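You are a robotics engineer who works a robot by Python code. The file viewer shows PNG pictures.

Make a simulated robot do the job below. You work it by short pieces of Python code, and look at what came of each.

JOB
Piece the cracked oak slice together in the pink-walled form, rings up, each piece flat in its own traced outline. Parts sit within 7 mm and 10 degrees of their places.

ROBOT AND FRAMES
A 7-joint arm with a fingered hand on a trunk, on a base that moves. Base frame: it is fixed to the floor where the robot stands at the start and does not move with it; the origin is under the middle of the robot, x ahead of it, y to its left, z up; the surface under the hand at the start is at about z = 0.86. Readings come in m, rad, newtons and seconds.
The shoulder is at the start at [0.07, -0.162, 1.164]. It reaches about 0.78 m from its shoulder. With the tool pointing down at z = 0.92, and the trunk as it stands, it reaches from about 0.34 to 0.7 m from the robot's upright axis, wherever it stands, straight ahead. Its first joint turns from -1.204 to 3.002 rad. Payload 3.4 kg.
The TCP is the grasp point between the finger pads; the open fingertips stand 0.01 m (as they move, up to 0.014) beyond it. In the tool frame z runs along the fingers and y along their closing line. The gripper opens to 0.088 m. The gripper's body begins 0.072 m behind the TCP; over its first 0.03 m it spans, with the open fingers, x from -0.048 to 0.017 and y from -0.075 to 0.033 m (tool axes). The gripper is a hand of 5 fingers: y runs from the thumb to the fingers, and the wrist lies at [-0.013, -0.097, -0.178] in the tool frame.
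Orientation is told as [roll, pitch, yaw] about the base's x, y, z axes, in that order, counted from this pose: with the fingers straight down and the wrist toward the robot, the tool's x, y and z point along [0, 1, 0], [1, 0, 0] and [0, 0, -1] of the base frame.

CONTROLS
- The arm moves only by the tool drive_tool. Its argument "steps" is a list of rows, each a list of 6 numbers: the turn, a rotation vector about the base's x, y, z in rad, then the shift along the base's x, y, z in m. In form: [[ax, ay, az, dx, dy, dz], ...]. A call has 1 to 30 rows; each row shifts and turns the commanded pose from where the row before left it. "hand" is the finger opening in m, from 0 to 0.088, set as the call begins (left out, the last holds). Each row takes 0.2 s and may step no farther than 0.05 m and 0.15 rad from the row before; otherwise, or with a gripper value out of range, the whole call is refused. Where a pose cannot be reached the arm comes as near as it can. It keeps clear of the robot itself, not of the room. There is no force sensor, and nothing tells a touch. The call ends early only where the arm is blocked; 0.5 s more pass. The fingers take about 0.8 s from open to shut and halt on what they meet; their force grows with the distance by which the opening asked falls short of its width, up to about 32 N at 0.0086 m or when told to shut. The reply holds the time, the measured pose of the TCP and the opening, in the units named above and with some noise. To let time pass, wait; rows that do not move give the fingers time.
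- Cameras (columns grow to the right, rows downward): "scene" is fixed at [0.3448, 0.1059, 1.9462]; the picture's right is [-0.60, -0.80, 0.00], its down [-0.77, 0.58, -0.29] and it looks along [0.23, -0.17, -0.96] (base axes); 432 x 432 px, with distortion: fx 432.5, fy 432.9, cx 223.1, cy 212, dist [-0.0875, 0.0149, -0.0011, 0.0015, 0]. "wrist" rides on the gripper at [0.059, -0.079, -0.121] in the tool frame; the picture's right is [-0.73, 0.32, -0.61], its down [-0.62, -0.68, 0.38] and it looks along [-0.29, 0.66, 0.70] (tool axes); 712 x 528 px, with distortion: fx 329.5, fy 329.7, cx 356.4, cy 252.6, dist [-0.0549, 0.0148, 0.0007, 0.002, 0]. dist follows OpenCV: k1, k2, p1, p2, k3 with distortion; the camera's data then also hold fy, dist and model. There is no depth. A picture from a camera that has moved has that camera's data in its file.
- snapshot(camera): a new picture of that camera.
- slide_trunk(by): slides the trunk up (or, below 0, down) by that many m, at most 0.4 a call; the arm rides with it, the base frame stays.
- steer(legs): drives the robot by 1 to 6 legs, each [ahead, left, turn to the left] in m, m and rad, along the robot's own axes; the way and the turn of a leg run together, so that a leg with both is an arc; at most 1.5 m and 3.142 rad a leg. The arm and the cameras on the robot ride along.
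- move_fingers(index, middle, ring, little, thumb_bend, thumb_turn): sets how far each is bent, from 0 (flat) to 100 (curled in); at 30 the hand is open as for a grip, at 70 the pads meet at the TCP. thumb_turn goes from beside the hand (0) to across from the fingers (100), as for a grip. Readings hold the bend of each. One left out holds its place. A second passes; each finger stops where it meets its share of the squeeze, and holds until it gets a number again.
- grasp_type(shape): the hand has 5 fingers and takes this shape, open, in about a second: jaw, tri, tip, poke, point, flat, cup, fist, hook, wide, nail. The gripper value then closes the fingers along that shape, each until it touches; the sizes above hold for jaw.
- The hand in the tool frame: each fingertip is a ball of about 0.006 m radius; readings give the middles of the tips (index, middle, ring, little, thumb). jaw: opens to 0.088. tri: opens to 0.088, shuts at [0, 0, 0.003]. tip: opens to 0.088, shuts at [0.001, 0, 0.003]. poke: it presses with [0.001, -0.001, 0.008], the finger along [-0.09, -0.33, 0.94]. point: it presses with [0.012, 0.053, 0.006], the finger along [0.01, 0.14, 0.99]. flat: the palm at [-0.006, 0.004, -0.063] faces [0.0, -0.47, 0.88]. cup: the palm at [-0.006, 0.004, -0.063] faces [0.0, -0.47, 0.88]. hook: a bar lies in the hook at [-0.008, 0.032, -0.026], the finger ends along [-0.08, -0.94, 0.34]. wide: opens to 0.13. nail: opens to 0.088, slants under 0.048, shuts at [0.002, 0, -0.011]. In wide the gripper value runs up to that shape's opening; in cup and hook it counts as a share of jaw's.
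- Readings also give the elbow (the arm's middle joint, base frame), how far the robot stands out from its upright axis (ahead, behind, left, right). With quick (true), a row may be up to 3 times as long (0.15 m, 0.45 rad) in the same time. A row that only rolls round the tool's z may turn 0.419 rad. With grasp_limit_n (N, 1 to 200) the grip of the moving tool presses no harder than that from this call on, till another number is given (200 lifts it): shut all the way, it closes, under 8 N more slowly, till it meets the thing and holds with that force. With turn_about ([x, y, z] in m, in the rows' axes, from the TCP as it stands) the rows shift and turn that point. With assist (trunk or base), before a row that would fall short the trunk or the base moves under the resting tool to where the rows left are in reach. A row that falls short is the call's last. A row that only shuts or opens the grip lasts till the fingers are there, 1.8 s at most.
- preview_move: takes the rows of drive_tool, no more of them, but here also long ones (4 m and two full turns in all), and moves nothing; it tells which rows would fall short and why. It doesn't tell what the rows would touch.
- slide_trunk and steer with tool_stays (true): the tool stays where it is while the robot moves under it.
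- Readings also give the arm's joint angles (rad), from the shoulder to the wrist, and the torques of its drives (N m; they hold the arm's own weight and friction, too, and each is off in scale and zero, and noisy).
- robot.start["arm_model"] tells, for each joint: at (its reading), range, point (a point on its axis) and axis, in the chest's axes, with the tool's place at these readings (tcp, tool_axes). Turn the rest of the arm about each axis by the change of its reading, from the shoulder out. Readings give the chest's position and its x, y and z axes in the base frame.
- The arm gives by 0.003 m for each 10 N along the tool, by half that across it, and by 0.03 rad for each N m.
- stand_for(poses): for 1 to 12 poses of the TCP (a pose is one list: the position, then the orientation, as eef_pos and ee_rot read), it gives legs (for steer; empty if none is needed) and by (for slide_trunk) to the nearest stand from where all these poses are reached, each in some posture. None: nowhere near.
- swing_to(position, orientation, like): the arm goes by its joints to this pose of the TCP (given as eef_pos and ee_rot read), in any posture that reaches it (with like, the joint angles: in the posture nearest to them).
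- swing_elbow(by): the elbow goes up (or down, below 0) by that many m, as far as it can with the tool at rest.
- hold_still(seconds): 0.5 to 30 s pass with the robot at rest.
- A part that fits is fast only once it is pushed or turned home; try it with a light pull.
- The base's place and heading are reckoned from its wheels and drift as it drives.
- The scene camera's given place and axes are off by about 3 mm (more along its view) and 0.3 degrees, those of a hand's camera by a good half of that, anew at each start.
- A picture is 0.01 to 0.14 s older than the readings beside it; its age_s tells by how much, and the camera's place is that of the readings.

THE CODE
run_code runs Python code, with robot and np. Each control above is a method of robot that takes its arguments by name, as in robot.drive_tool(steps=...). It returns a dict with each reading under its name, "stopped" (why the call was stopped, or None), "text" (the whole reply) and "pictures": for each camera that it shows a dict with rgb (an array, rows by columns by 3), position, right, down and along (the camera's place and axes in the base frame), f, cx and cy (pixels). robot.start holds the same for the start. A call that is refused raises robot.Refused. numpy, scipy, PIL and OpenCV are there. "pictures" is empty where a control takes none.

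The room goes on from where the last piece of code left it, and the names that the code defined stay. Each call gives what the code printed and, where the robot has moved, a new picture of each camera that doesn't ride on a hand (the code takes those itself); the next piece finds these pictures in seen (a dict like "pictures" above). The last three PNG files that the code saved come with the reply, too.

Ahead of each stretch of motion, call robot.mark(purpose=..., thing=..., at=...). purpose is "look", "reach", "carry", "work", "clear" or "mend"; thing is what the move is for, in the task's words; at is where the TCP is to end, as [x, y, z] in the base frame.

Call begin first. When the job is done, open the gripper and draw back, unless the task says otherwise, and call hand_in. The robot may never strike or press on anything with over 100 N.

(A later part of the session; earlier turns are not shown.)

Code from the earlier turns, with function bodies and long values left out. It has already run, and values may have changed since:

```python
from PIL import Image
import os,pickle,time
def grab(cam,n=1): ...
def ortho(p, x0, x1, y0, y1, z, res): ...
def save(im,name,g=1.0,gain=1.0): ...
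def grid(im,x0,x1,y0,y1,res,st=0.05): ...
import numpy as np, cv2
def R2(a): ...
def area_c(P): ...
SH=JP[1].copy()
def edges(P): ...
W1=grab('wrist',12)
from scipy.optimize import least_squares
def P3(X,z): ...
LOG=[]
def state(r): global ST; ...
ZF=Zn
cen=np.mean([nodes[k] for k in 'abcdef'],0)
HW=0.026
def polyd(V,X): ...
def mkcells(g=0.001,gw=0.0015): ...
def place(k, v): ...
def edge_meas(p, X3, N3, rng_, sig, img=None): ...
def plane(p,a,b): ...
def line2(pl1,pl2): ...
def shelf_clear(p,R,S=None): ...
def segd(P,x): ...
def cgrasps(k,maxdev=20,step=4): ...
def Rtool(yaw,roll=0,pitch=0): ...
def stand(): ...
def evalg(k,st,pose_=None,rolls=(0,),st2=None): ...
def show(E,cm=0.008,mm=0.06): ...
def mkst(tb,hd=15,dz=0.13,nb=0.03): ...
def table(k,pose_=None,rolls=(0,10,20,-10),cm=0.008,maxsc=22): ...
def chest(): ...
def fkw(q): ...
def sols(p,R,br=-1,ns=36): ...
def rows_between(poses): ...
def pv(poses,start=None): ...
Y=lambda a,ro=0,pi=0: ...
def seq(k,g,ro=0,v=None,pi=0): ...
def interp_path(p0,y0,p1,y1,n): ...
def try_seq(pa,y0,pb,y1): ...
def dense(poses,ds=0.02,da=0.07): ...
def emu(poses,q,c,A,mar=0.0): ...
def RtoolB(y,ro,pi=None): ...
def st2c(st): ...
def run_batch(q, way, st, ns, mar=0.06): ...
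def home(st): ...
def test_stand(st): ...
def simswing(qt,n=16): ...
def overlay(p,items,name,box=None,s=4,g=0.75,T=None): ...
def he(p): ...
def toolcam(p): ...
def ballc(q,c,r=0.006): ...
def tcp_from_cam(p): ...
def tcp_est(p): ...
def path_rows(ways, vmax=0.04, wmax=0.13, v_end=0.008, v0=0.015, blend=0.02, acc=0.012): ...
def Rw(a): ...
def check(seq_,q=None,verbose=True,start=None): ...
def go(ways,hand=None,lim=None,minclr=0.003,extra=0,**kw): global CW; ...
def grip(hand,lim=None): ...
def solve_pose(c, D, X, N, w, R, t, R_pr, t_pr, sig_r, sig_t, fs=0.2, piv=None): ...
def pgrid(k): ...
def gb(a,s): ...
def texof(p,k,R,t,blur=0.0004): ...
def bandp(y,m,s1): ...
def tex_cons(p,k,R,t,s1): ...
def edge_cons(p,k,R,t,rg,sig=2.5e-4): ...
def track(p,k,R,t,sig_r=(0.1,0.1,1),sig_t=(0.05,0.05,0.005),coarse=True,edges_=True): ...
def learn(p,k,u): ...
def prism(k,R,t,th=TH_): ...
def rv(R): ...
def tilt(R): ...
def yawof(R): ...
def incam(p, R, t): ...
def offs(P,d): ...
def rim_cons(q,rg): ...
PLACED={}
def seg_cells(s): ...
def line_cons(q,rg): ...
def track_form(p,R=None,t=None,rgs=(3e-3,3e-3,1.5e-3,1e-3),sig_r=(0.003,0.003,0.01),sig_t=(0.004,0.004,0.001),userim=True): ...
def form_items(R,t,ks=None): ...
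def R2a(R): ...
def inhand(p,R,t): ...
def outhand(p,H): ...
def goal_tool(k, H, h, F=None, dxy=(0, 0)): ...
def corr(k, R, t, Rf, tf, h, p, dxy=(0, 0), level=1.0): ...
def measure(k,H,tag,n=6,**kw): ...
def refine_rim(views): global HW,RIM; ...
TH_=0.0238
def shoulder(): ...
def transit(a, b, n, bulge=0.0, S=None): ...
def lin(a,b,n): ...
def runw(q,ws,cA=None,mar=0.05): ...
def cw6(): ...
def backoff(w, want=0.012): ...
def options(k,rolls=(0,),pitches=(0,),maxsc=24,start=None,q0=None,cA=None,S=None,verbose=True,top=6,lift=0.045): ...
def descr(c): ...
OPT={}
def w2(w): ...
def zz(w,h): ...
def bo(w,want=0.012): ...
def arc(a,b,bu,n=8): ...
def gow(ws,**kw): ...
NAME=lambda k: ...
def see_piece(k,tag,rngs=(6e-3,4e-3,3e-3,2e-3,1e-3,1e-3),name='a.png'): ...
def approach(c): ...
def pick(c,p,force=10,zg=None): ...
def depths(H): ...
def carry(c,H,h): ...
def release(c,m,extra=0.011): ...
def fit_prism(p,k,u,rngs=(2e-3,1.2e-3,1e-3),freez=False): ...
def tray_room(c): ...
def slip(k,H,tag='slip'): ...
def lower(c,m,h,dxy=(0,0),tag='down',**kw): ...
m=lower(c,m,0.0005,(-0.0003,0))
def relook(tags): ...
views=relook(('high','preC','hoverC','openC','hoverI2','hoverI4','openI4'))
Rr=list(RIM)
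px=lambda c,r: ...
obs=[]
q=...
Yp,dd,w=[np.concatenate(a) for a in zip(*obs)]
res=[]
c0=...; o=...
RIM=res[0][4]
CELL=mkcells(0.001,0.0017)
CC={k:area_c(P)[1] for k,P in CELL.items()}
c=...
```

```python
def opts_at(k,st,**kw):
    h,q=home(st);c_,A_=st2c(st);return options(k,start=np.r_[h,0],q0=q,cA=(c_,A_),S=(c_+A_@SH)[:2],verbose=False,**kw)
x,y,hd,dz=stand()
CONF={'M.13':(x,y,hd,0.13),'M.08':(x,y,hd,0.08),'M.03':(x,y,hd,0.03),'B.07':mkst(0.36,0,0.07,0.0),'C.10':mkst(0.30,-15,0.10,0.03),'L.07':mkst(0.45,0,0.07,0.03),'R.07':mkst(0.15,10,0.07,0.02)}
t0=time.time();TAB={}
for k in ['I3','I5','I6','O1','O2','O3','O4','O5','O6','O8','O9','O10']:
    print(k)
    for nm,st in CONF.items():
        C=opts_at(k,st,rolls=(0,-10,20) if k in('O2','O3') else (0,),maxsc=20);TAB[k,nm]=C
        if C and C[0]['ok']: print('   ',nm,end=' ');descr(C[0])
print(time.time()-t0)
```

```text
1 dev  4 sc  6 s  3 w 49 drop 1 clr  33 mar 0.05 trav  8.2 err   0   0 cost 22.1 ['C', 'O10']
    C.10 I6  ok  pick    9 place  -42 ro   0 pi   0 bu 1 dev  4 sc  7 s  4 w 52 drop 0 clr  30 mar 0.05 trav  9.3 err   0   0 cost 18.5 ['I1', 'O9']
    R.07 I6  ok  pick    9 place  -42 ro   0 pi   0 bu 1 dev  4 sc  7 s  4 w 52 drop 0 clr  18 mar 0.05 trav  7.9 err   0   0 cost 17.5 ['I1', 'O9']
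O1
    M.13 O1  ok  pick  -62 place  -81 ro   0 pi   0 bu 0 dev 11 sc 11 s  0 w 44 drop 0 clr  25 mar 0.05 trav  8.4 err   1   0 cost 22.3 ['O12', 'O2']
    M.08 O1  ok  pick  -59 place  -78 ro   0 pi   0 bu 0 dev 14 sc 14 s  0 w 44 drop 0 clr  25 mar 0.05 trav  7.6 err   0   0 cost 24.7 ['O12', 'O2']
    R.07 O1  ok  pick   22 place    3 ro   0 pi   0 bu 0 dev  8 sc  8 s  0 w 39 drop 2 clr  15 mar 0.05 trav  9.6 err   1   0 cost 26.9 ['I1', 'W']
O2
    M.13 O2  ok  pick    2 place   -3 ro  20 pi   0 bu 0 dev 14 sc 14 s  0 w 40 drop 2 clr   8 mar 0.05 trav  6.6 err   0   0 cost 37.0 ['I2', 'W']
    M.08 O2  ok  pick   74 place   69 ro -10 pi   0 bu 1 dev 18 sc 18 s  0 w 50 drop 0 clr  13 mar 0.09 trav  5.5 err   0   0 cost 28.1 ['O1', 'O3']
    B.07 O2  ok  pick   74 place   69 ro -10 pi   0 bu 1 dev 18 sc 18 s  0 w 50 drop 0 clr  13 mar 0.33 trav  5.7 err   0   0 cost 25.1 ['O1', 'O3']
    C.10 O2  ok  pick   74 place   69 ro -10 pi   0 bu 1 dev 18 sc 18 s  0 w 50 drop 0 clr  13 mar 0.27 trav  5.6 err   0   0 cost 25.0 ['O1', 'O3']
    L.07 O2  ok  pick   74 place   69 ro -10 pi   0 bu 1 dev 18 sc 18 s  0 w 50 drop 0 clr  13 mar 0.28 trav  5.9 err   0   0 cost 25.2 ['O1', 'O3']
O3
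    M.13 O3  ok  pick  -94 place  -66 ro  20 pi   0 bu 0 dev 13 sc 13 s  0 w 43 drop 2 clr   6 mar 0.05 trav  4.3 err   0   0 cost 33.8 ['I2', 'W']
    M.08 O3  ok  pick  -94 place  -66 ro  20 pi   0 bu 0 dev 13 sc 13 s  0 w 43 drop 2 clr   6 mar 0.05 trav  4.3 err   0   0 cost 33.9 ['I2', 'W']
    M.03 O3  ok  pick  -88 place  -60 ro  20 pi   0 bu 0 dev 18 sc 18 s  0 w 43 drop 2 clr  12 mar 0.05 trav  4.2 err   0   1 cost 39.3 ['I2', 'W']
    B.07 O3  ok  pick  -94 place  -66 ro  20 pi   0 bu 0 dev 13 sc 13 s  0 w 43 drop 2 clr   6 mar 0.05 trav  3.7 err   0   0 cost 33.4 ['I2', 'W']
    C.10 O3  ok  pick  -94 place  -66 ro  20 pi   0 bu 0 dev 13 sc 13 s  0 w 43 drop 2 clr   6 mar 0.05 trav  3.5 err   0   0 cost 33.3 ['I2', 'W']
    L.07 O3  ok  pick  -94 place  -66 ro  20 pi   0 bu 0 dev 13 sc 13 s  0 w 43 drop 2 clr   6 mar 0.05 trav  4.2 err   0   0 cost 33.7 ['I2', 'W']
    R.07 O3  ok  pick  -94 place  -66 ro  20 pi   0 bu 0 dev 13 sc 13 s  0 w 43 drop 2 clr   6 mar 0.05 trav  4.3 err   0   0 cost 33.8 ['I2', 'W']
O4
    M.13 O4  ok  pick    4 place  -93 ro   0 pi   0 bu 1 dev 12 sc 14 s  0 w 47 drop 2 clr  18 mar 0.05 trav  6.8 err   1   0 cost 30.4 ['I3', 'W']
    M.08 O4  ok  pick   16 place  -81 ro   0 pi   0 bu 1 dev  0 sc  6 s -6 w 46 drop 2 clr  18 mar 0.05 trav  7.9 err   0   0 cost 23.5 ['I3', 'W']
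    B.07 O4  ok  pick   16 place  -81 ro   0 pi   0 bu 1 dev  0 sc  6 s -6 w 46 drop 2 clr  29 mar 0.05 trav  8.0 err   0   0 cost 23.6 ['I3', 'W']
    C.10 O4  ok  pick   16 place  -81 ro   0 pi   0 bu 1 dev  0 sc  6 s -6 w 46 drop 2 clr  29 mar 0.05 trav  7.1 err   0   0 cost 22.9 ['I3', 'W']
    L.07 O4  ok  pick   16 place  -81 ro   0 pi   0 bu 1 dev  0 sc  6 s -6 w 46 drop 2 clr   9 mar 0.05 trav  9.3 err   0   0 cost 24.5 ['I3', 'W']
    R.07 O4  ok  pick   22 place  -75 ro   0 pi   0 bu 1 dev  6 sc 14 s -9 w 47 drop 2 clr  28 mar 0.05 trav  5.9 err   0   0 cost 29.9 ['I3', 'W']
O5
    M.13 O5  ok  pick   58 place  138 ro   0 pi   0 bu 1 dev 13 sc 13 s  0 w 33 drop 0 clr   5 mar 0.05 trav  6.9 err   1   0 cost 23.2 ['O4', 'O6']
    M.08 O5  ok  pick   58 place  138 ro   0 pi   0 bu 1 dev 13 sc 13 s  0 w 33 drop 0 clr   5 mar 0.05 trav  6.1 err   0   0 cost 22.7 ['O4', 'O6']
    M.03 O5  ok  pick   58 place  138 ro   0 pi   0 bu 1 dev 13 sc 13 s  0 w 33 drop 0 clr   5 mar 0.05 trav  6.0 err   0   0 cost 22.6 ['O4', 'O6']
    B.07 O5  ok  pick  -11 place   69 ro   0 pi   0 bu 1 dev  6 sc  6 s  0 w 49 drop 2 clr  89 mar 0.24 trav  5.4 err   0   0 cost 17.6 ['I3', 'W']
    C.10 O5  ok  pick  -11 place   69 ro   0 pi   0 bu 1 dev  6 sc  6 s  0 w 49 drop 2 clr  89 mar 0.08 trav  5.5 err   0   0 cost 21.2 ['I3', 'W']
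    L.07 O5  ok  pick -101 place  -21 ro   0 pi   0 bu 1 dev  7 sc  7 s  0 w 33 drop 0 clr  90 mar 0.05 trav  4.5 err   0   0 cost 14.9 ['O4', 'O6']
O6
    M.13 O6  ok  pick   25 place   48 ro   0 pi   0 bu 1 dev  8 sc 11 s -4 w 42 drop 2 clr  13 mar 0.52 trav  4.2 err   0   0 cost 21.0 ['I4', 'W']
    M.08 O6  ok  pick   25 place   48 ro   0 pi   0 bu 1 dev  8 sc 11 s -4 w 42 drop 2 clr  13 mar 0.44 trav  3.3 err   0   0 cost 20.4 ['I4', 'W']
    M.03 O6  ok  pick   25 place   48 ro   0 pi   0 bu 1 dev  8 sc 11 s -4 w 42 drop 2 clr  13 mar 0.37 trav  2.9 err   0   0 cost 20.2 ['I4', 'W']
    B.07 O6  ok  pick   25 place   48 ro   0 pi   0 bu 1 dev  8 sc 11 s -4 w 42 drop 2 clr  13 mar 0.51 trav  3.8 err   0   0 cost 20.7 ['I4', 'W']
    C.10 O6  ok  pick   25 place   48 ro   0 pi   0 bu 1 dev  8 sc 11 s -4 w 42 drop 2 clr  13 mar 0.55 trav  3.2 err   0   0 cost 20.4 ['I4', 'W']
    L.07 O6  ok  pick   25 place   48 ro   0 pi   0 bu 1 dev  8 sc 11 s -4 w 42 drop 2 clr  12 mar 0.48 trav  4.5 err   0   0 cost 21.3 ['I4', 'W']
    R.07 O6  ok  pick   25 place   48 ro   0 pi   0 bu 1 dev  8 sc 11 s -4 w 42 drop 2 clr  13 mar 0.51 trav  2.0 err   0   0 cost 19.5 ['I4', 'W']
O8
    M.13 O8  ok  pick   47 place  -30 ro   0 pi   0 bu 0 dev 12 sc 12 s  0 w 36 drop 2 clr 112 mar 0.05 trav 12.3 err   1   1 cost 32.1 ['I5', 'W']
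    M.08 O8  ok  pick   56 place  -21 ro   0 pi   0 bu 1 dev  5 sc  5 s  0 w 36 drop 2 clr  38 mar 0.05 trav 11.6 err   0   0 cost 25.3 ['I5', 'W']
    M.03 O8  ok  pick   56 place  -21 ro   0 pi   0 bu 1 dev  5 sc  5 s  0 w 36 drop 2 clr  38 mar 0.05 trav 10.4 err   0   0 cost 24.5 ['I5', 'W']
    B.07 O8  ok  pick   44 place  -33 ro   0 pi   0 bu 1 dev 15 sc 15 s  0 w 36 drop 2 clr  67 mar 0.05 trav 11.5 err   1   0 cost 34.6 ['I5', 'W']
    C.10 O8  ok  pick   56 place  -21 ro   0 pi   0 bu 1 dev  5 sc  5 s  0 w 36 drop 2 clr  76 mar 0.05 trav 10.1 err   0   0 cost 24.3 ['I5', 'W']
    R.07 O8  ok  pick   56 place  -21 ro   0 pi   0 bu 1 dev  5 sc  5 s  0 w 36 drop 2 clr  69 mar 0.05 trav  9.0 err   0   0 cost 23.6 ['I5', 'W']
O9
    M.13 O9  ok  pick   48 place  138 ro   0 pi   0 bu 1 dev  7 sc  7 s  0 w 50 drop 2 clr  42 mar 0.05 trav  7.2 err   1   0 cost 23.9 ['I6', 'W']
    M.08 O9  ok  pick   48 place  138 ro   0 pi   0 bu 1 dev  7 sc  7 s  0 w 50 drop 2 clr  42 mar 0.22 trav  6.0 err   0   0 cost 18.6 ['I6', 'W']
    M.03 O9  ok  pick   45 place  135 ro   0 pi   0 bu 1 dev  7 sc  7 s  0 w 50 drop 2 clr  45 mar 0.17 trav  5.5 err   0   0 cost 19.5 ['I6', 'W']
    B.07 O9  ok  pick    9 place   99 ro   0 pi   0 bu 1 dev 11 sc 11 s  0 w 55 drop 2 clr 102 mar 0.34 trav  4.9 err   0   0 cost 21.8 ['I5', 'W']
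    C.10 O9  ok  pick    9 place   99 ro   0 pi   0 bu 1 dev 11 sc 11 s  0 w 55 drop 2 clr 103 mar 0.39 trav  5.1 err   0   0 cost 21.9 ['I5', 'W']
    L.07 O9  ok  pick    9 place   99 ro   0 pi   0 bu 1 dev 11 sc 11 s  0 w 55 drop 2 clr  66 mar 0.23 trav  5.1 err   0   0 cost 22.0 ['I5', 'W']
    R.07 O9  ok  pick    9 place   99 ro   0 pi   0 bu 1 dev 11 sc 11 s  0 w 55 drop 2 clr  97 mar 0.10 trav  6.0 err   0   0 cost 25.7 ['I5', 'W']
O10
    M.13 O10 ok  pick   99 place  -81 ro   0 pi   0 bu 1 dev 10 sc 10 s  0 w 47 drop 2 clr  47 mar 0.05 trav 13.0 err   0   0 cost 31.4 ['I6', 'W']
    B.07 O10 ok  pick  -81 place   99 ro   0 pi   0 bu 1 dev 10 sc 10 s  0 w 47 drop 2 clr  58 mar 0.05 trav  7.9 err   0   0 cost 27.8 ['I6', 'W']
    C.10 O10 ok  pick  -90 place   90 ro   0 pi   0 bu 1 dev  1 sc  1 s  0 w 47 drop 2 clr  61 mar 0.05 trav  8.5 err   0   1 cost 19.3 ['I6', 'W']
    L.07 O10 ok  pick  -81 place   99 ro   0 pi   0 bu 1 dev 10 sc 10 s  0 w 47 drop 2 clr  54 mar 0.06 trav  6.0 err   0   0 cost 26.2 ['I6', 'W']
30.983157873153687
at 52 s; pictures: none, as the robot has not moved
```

```python
for k in ['I3','I5','I6']:
    for nm in CONF:
        C=TAB[k,nm]
        if C and C[0]['ok']: print('   ',nm,end=' ');descr(C[0])
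# from the present posture with the trunk lowered under the resting tool
def after_trunk(by,w):
    c_,A_=chest();q=np.array(ST['joint angles'])[None]
    q=runw(q,lin(cw6()[None],w[None],3))[0]
    for s in np.linspace(0,1,6)[1:]: q=runw(q,[w[None]],(c_+[0,0,by*s],A_))[0]
    return q[0],(c_+[0,0,by],A_)
w=zz(cw6(),0.945)
for by in(-0.04,-0.06,-0.08):
    q_,cA_=after_trunk(by,w);print(by)
    for k in('I5','I6','I3'): options(k,start=w,q0=q_,cA=cA_,top=2)
```

```text
M.13 I3  ok  pick   32 place   69 ro   0 pi   0 bu 1 dev  6 sc  6 s  0 w 40 drop 1 clr  61 mar 0.05 trav  6.6 err   0   0 cost 20.2 ['C', 'O5']
    M.08 I3  ok  pick   32 place   69 ro   0 pi   0 bu 1 dev  6 sc  6 s  0 w 40 drop 1 clr  61 mar 0.09 trav  5.9 err   0   0 cost 18.4 ['C', 'O5']
    M.03 I3  ok  pick   32 place   69 ro   0 pi   0 bu 1 dev  6 sc  6 s  0 w 40 drop 1 clr  61 mar 0.05 trav  5.4 err   0   0 cost 19.3 ['C', 'O5']
    B.07 I3  ok  pick   32 place   69 ro   0 pi   0 bu 1 dev  6 sc  6 s  0 w 40 drop 1 clr  72 mar 0.16 trav  6.0 err   0   0 cost 16.4 ['C', 'O5']
    C.10 I3  ok  pick   32 place   69 ro   0 pi   0 bu 1 dev  6 sc  6 s  0 w 40 drop 1 clr  70 mar 0.21 trav  5.9 err   0   0 cost 15.2 ['C', 'O5']
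    L.07 I3  ok  pick  -67 place  -30 ro   0 pi   0 bu 1 dev  4 sc 14 s  2 w 48 drop 1 clr  56 mar 0.14 trav  3.9 err   0   0 cost 24.2 ['I2', 'I4', 'O3', 'O4']
    R.07 I3  ok  pick   32 place   69 ro   0 pi   0 bu 1 dev  6 sc  6 s  0 w 40 drop 1 clr  62 mar 0.26 trav  5.4 err   0   0 cost 14.8 ['C', 'O5']
    M.13 I5  ok  pick  -21 place  -30 ro   0 pi   0 bu 1 dev  5 sc  5 s  0 w 45 drop 1 clr  49 mar 0.05 trav  5.3 err   0   0 cost 19.0 ['C', 'O8']
    M.08 I5  ok  pick   39 place   30 ro   0 pi   0 bu 1 dev  4 sc  4 s  0 w 47 drop 0 clr  43 mar 0.16 trav  7.6 err   0   0 cost 10.6 ['I6', 'O7']
    M.03 I5  ok  pick   39 place   30 ro   0 pi   0 bu 1 dev  4 sc  4 s  0 w 47 drop 0 clr  43 mar 0.34 trav  6.6 err   0   0 cost  8.7 ['I6', 'O7']
    B.07 I5  ok  pick   39 place   30 ro   0 pi   0 bu 1 dev  4 sc  4 s  0 w 47 drop 0 clr  60 mar 0.10 trav  7.8 err   0   0 cost 12.5 ['I6', 'O7']
    C.10 I5  ok  pick   39 place   30 ro   0 pi   0 bu 1 dev  4 sc  4 s  0 w 47 drop 0 clr  61 mar 0.43 trav  6.8 err   0   0 cost  8.9 ['I6', 'O7']
    L.07 I5  ok  pick  -21 place  -30 ro   0 pi   0 bu 1 dev  5 sc  5 s  0 w 45 drop 1 clr  38 mar 0.05 trav  6.6 err   0   0 cost 19.9 ['C', 'O8']
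    R.07 I5  ok  pick   39 place   30 ro   0 pi   0 bu 1 dev  4 sc  4 s  0 w 47 drop 0 clr  56 mar 0.49 trav  5.6 err   0   0 cost  8.1 ['I6', 'O7']
    M.13 I6  ok  pick  -39 place  -90 ro   0 pi   0 bu 1 dev  1 sc  2 s  1 w 49 drop 1 clr  19 mar 0.05 trav  6.9 err   1   1 cost 17.1 ['C', 'O10']
    M.08 I6  ok  pick    9 place  -42 ro   0 pi   0 bu 1 dev  4 sc  7 s  4 w 52 drop 0 clr  16 mar 0.05 trav 10.1 err   0   0 cost 19.1 ['I1', 'O9']
    M.03 I6  ok  pick    9 place  -42 ro   0 pi   0 bu 1 dev  4 sc  7 s  4 w 52 drop 0 clr  16 mar 0.05 trav  8.8 err   0   0 cost 18.2 ['I1', 'O9']
    B.07 I6  ok  pick  -36 place  -87 ro   0 pi   0 bu 1 dev  4 sc  6 s  3 w 49 drop 1 clr  33 mar 0.05 trav  8.2 err   0   0 cost 22.1 ['C', 'O10']
    C.10 I6  ok  pick    9 place  -42 ro   0 pi   0 bu 1 dev  4 sc  7 s  4 w 52 drop 0 clr  30 mar 0.05 trav  9.3 err   0   0 cost 18.5 ['I1', 'O9']
    R.07 I6  ok  pick    9 place  -42 ro   0 pi   0 bu 1 dev  4 sc  7 s  4 w 52 drop 0 clr  18 mar 0.05 trav  7.9 err   0   0 cost 17.5 ['I1', 'O9']
-0.04
I5  ok  pick   39 place   30 ro   0 pi   0 bu 1 dev  4 sc  4 s  0 w 47 drop 0 clr  23 mar 0.06 trav  6.4 err   0   0 cost 12.7 ['I6', 'O7']
I5  ok  pick  -21 place  -30 ro   0 pi   0 bu 1 dev  5 sc  5 s  0 w 45 drop 1 clr  34 mar 0.05 trav  7.7 err   0   0 cost 20.7 ['C', 'O8']
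I6  ok  pick   21 place  -30 ro   0 pi   0 bu 1 dev 15 sc 15 s  0 w 53 drop 0 clr   6 mar 0.05 trav 10.1 err   0   0 cost 26.8 ['I1', 'O9']
I3  ok  pick   32 place   69 ro   0 pi   0 bu 1 dev  6 sc  6 s  0 w 40 drop 1 clr  28 mar 0.06 trav  4.4 err   0   0 cost 18.2 ['C', 'O5']
I3  ok  pick  -70 place  -33 ro   0 pi   0 bu 1 dev  5 sc 13 s  0 w 48 drop 1 clr  37 mar 0.05 trav  8.3 err   0   0 cost 29.3 ['I2', 'I4', 'O3', 'O4']
-0.06
I5  ok  pick   39 place   30 ro   0 pi   0 bu 1 dev  4 sc  4 s  0 w 47 drop 0 clr  23 mar 0.05 trav  6.1 err   0   0 cost 12.8 ['I6', 'O7']
I5  ok  pick  -21 place  -30 ro   0 pi   0 bu 1 dev  5 sc  5 s  0 w 45 drop 1 clr  34 mar 0.05 trav  7.5 err   0   0 cost 20.5 ['C', 'O8']
I6  ok  pick    9 place  -42 ro   0 pi   0 bu 1 dev  4 sc  7 s  4 w 52 drop 0 clr   9 mar 0.05 trav  9.5 err   0   0 cost 18.6 ['I1', 'O9']
I6  ok  pick  -30 place  -81 ro   0 pi   0 bu 1 dev 10 sc 14 s  5 w 50 drop 1 clr  18 mar 0.05 trav  9.2 err   0   1 cost 30.9 ['C', 'O10']
I3  ok  pick   32 place   69 ro   0 pi   0 bu 1 dev  6 sc  6 s  0 w 40 drop 1 clr  28 mar 0.05 trav  4.4 err   0   0 cost 18.7 ['C', 'O5']
I3  ok  pick  -70 place  -33 ro   0 pi   0 bu 1 dev  5 sc 13 s  0 w 48 drop 1 clr  37 mar 0.05 trav  8.0 err   0   0 cost 29.1 ['I2', 'I4', 'O3', 'O4']
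-0.08
I5  ok  pick   39 place   30 ro   0 pi   0 bu 1 dev  4 sc  4 s  0 w 47 drop 0 clr  23 mar 0.05 trav  5.9 err   0   0 cost 12.7 ['I6', 'O7']
I5  ok  pick  -21 place  -30 ro   0 pi   0 bu 1 dev  5 sc  5 s  0 w 45 drop 1 clr  34 mar 0.05 trav  7.3 err   0   0 cost 20.4 ['C', 'O8']
I6  ok  pick    9 place  -42 ro   0 pi   0 bu 1 dev  4 sc  7 s  4 w 52 drop 0 clr   9 mar 0.05 trav  8.1 err   0   0 cost 17.7 ['I1', 'O9']
I6  ok  pick  -27 place  -78 ro   0 pi   0 bu 1 dev 13 sc 19 s  6 w 50 drop 1 clr  17 mar 0.05 trav  8.4 err   0   0 cost 34.8 ['C', 'O10', 'O9']
I3  ok  pick   32 place   69 ro   0 pi   0 bu 1 dev  6 sc  6 s  0 w 40 drop 1 clr  28 mar 0.05 trav  4.7 err   0   0 cost 18.9 ['C', 'O5']
I3  ok  pick  -64 place  -27 ro   0 pi   0 bu 1 dev  7 sc 18 s  3 w 49 drop 1 clr  37 mar 0.05 trav  8.3 err   0   1 cost 33.9 ['I2', 'I4', 'O3', 'O4']
at 52 s; pictures: none, as the robot has not moved
```

```python
gow([zz(cw6(),0.945)],v0=0.01,v_end=0.015)
robot.mark(purpose='reach',thing=NAME('I5'),at=[0.513,-0.195,0.882])
r=state(robot.slide_trunk(by=-0.07,tool_stays=True));print(r['text'])
C=options('I5');c=C[0];print(tray_room(c))
```

```text
rows 4 stopped None t 52.8 pos [0.6171 0.1674 0.9466] dev mm [ 1.1 -1.5  1.6] rot dev [ 0.     0.002 -0.003] gap 0.0492 q [ 1.45  0.74 -2.02  1.19  2.36 -1.3  -2.08]
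time: 54.6
eef_pos: [0.6172, 0.168, 0.9469]
ee_rot: [0.002, -0.022, 2.505]
finger_gap: 0.0492
shape: tip
bend: [47.0, 93.0, 95.0, 96.0, 47.0, 100.0]
fingertips: [[-0.0002, 0.0307, 0.0025], [-0.0063, -0.0027, -0.0397], [-0.0212, -0.0055, -0.0471], [-0.0304, -0.0071, -0.0513], [-0.0006, -0.0312, 0.0031]]
joint angles: [1.627, 0.803, -2.037, 1.326, 2.386, -1.375, -1.97]
joint torques: [11.25, -1.47, 4.77, -0.93, 0.51, -0.13, 0.05]
elbow: [0.5083, -0.0202, 1.221]
trunk travel left (down, up): [-0.71, 0.23]
robot x, y, heading: [0.1211, 0.2558, 0.254]
stands out: [0.583, 0.261, 0.261, 0.44]
chest position: [0.1213, 0.2543, 1.2223]
chest axes: [[0.9674, 0.2532, -0.0009], [-0.2532, 0.9674, 0.0018], [0.0013, -0.0016, 1.0]]
I5  ok  pick   39 place   30 ro   0 pi   0 bu 1 dev  4 sc  4 s  0 w 47 drop 0 clr  23 mar 0.05 trav  6.0 err   0   0 cost 12.8 ['I6', 'O7']
I5  ok  pick  -21 place  -30 ro   0 pi   0 bu 1 dev  5 sc  5 s  0 w 45 drop 1 clr  34 mar 0.05 trav  7.4 err   0   0 cost 20.5 ['C', 'O8']
(np.float64(0.012167392930878896), 'O8')
at 55 s; pictures: scene
```

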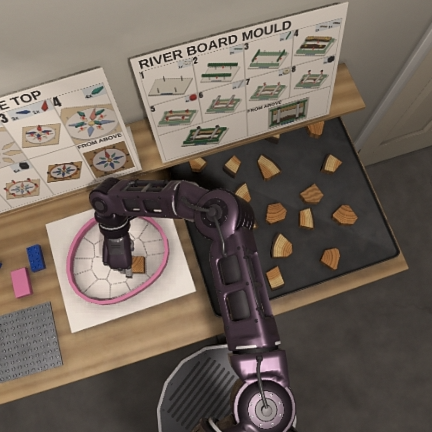

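```python
p,u,fr=approach(c);print(tray_room(c))
```

```text
rows 16 stopped None t 58.8 pos [ 0.5105 -0.1972  0.9663] dev mm [-1.3 -1.4  1.3] rot dev [-0.001  0.001 -0.   ] gap 0.0637 q [ 1.71  2.02 -1.9   1.57  2.08 -1.   -1.09]
 prism [0.01 0.03] deg -0.21 grow -0.15 fit 0.79 0.18
seen I5 [ 0.5137 -0.1944  0.1549] moved mm [0.4 0.6] deg -0.5 fit 0.93 0.18 free z 0.8883 bark 0.0
(np.float64(0.01300990626700693), 'O8')
at 59 s; pictures: scene, a.png
```

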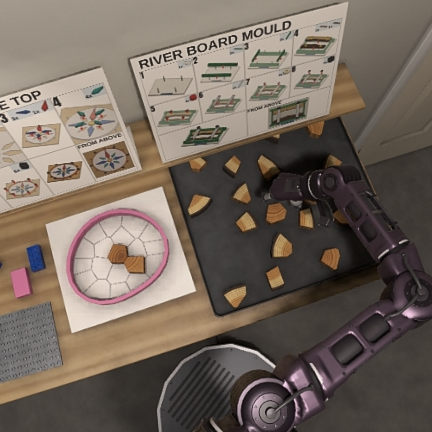

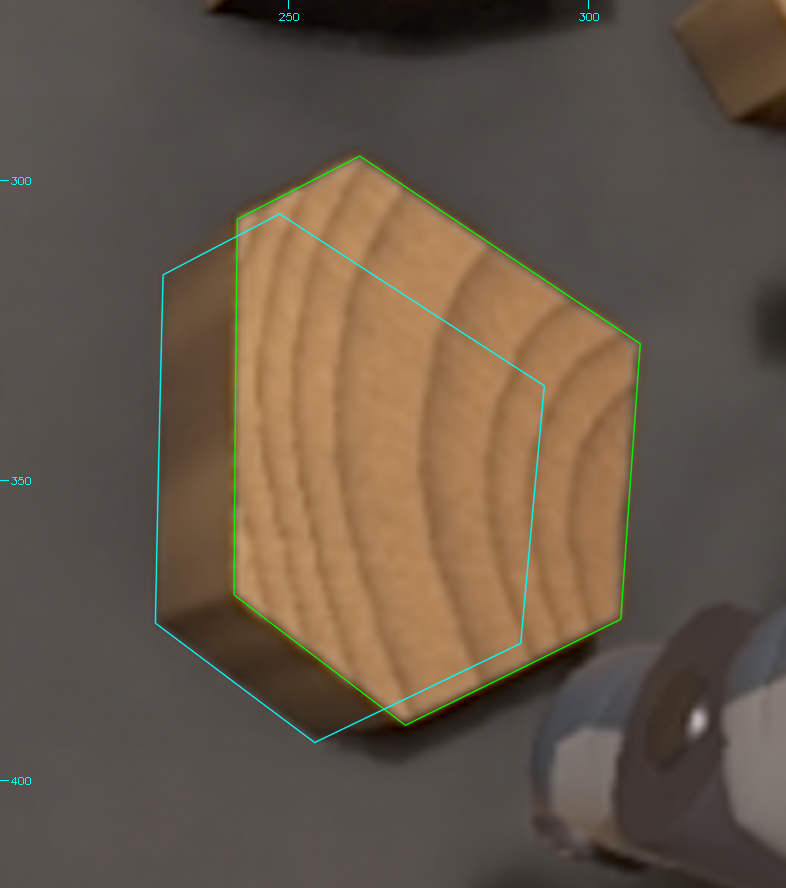

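```python
H=pick(c,p)
```

```text
rows 5 stopped None t 60.1 pos [ 0.5126 -0.1951  0.8813] dev mm [-0.1 -0.9  0.3] rot dev [0.001 0.001 0.002] gap 0.0637 q [ 1.85  1.94 -2.3   1.44  2.23 -0.79 -1.3 ]
grip t 61.8 None gap 0.0424 index [-0.0005  0.0249  0.0035] thumb [ 0.0005 -0.0307  0.0032] bend [52.0, 97.0, 98.0, 99.0, 49.0, 100.0] pos [0.5125, -0.1951, 0.8814]
 held {'ncc': 0.98, 'nt': 199, 'ne': 41, 'et': 0.036, 'ee': 0.087, 'sd': array([5.88, 5.94, 4.92, 0.37, 0.09, 0.43])} moved mm [-2.6 -1.   0. ] deg -0.2 tilt [0.56 0.36] depth mm [10.9 11.2]
at 62 s; pictures: scene, b.png
```

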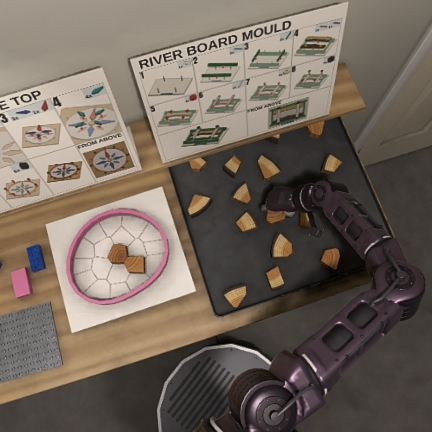

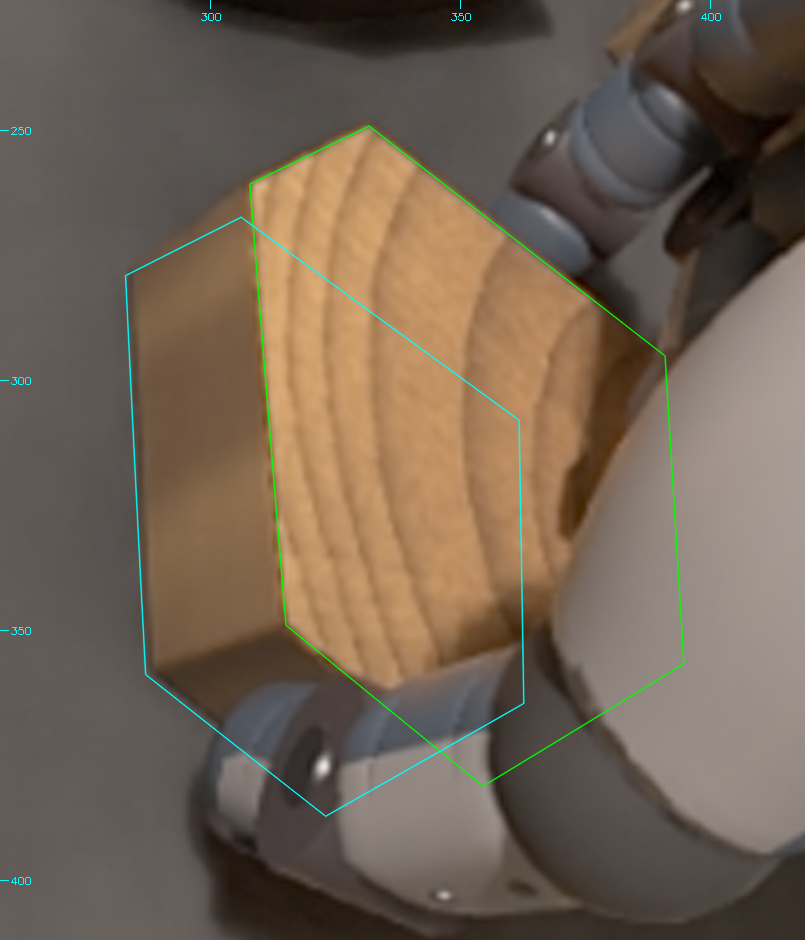

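```python
m=carry(c,H,0.028)
```

```text
rows 16 stopped None t 66.2 pos [0.6281 0.2147 0.9245] dev mm [-1. -1.  2.] rot dev [0.002 0.002 0.003] gap 0.0424 q [ 1.46  1.01 -1.9   2.06  0.68 -0.86  1.16]
 form {'nl': 121, 'nr': 194, 'el': 0.021, 'er': 0.178, 'shift': array([0.81, 0.38, 0.56]), 'rot': array([ 0.14,  0.05, -0.08])}
 piece {'ncc': 0.95, 'nt': 217, 'ne': 39, 'et': 0.039, 'ee': 0.108, 'sd': array([6.39, 6.03, 5.33, 0.39, 0.07, 0.44])} slip [-0.08 -0.49 -0.32] [0.23 0.05 0.82]
 piece vs cell mm [-0.79 -1.06 30.17] deg [ 0.12  0.32 -0.56]
 gap 0.0424 depth [11.1 11.6]
at 66 s; pictures: scene, c.png
```

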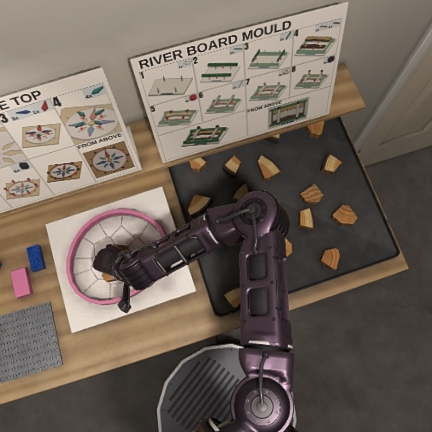

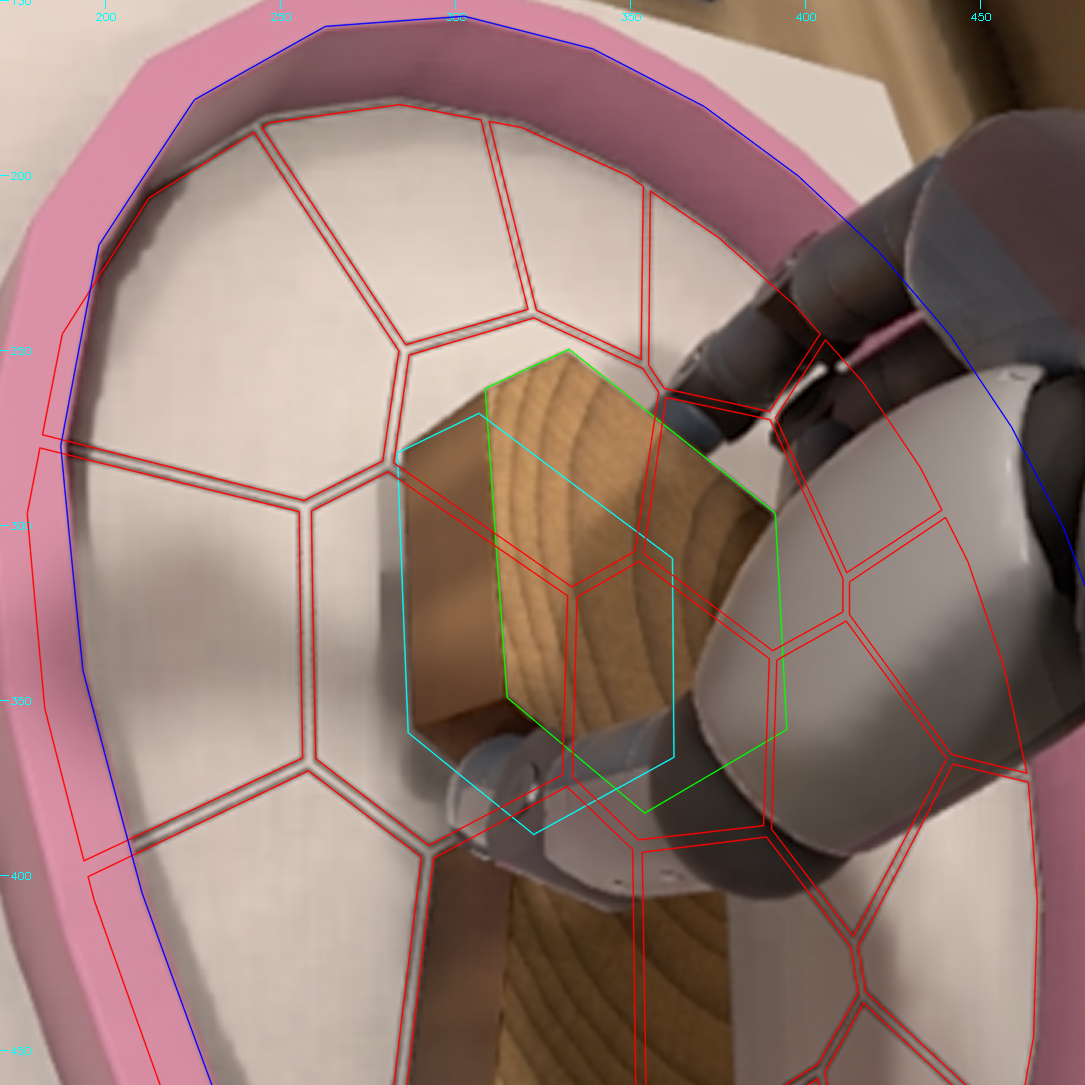

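```python
def placed_poly(j):
    R_,t_=PLACED[j];return (CELL[j]-CC[j])@R2(yawof(R_)).T+t_[:2]
def pdist(A,B):
    def sep(A,B):
        P,T,Nn,L=edges(A);return max(((B-a)@n).min() for a,n in zip(P,Nn))
    return max(sep(A,B),sep(B,A))
NB={k:[j for j in CELL if j!=k and pdist(CELL[k],CELL[j])<0.0025 and min(segd(CELL[j],v) for v in CELL[k])<0.004] for k in CELL}
def gaps(k,P):
    g={j:pdist(P,placed_poly(j)) for j in NB[k] if PLACED.get(j) is not None}
    if k[0]=='O': g['W']=-polyd(RIM,P).max()
    return g
def fg(g): return {j:round(float(v)*1e3,1) for j,v in g.items()}
def best_target(k):
    def f(v):
        g=np.array(list(gaps(k,CELL[k]+v*1e-3).values()))*1e3;return np.r_[np.clip(2.0-g,0,None)*1.0,v*0.9]
    v=least_squares(f,np.zeros(2),diff_step=None).x*1e-3;print(' target mm',(v*1e3).round(2),fg(gaps(k,CELL[k]+v)));return v
def now_gaps(k,m):
    R_,t_=m[3].T@m[1],m[3].T@(m[2]-m[4]);P=(P3(CELL[k]-CC[k],-TH_)@R_.T+t_)[:,:2];print(' gaps now',fg(gaps(k,P)))
d=best_target('I5');now_gaps('I5',m)
m=lower(c,m,0.0003,d);now_gaps('I5',m)
```

```text
target mm [-0.18  0.48] {'C': 1.8, 'I4': 1.7}
 gaps now {'C': 1.5, 'I4': 0.2}
rows 5 stopped None t 67.6 pos [0.629  0.2175 0.8953] dev mm [-0.7  0.1  2.6] rot dev [0.001 0.002 0.002] gap 0.0332 q [ 1.37  0.98 -1.89  2.    0.58 -0.82  1.19]
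 form {'nl': 120, 'nr': 164, 'el': 0.023, 'er': 0.159, 'shift': array([ 1.13, -0.21,  0.8 ]), 'rot': array([ 0.05,  0.22, -0.03])}
 piece {'ncc': 0.61, 'nt': 28, 'ne': 5, 'et': 0.12, 'ee': 0.244, 'sd': array([80.41, 58.48, 74.89,  3.34,  1.05,  4.02])} slip [-1.44 -3.33  0.09] [-0.04 -0.64 -9.58]
 piece vs cell mm [-1.97 -2.14 -0.5 ] deg [-0.78 -0.51  9.47]
 gaps now {'C': -1.0, 'I4': -3.2}
at 68 s; pictures: scene, c.png
```

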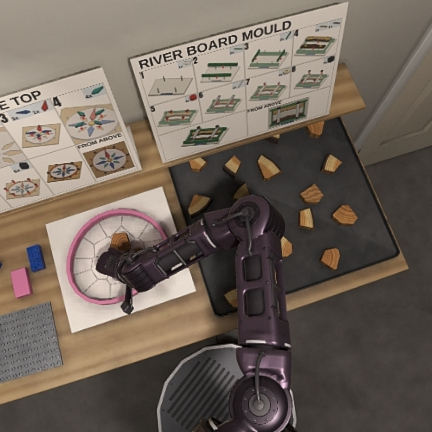

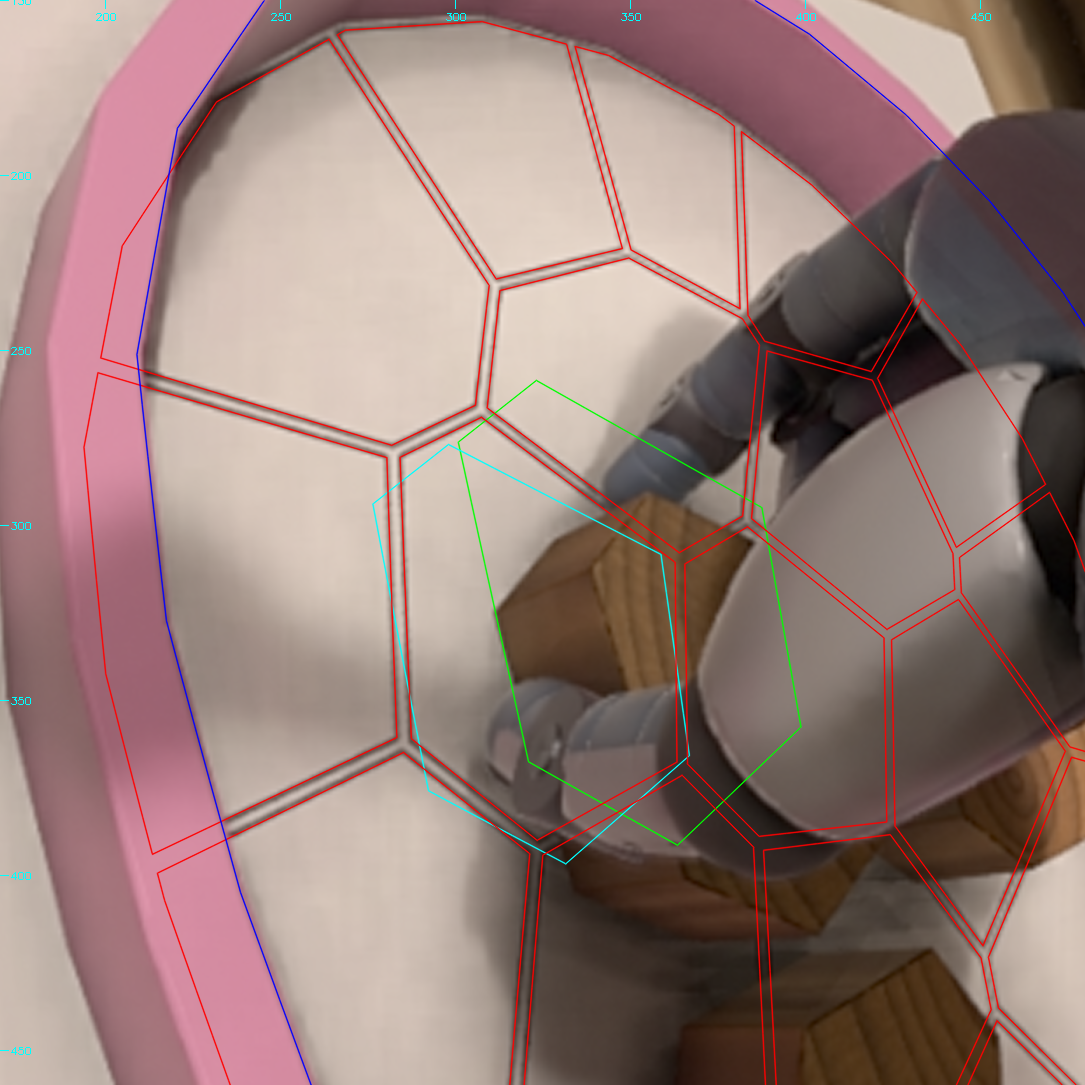

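```python
p=m[0];print(ST['text'])
save(cv2.resize(p['rgb'],None,fx=2,fy=2,interpolation=cv2.INTER_CUBIC),'w.png',g=0.7)
S3=grab('scene',10)
o=ortho(S3,0.53,0.83,0.03,0.37,0.902,0.0004);save(grid(o,0.53,0.83,0.03,0.37,0.0004,0.02),'a.png',g=0.7)
q=incam(p,m[3],m[4]);o=ortho(q,0.55,0.79,0.05,0.33,ZF+TH_,0.00025);o=np.ascontiguousarray((255*(np.clip(o,0,255)/255)**0.65).astype(np.uint8))
for k,P in CELL.items(): cv2.polylines(o,[np.round(np.c_[(0.33-P[:,1])/0.00025,(0.79-P[:,0])/0.00025]).astype(np.int32)],True,(0,255,0),1)
Image.fromarray(o).save('b.png')
```

```text
time: 67.6
eef_pos: [0.629, 0.2175, 0.8953]
ee_rot: [-0.001, -0.014, 0.538]
finger_gap: 0.0332
shape: tip
bend: [60.0, 99.0, 100.0, 100.0, 53.0, 100.0]
fingertips: [[0.0018, 0.0168, 0.0008], [-0.0066, -0.0017, -0.048], [-0.0212, -0.0047, -0.0543], [-0.0309, -0.0048, -0.0579], [-0.0012, -0.0224, 0.0013]]
joint angles: [1.37, 0.983, -1.892, 1.998, 0.583, -0.815, 1.19]
joint torques: [9.59, 1.28, 5.8, 0.88, -0.34, 0.25, 0.02]
elbow: [0.4705, -0.0698, 1.1785]
joints allow a turn about the tool's z of: [2.269, -0.524]
trunk travel left (down, up): [-0.71, 0.23]
robot x, y, heading: [0.1211, 0.2558, 0.254]
stands out: [0.522, 0.261, 0.261, 0.475]
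chest position: [0.1216, 0.2537, 1.2263]
chest axes: [[0.9674, 0.2532, -0.0006], [-0.2532, 0.9674, 0.0019], [0.0011, -0.0016, 1.0]]
at 68 s; pictures: w.png, a.png, b.png
```

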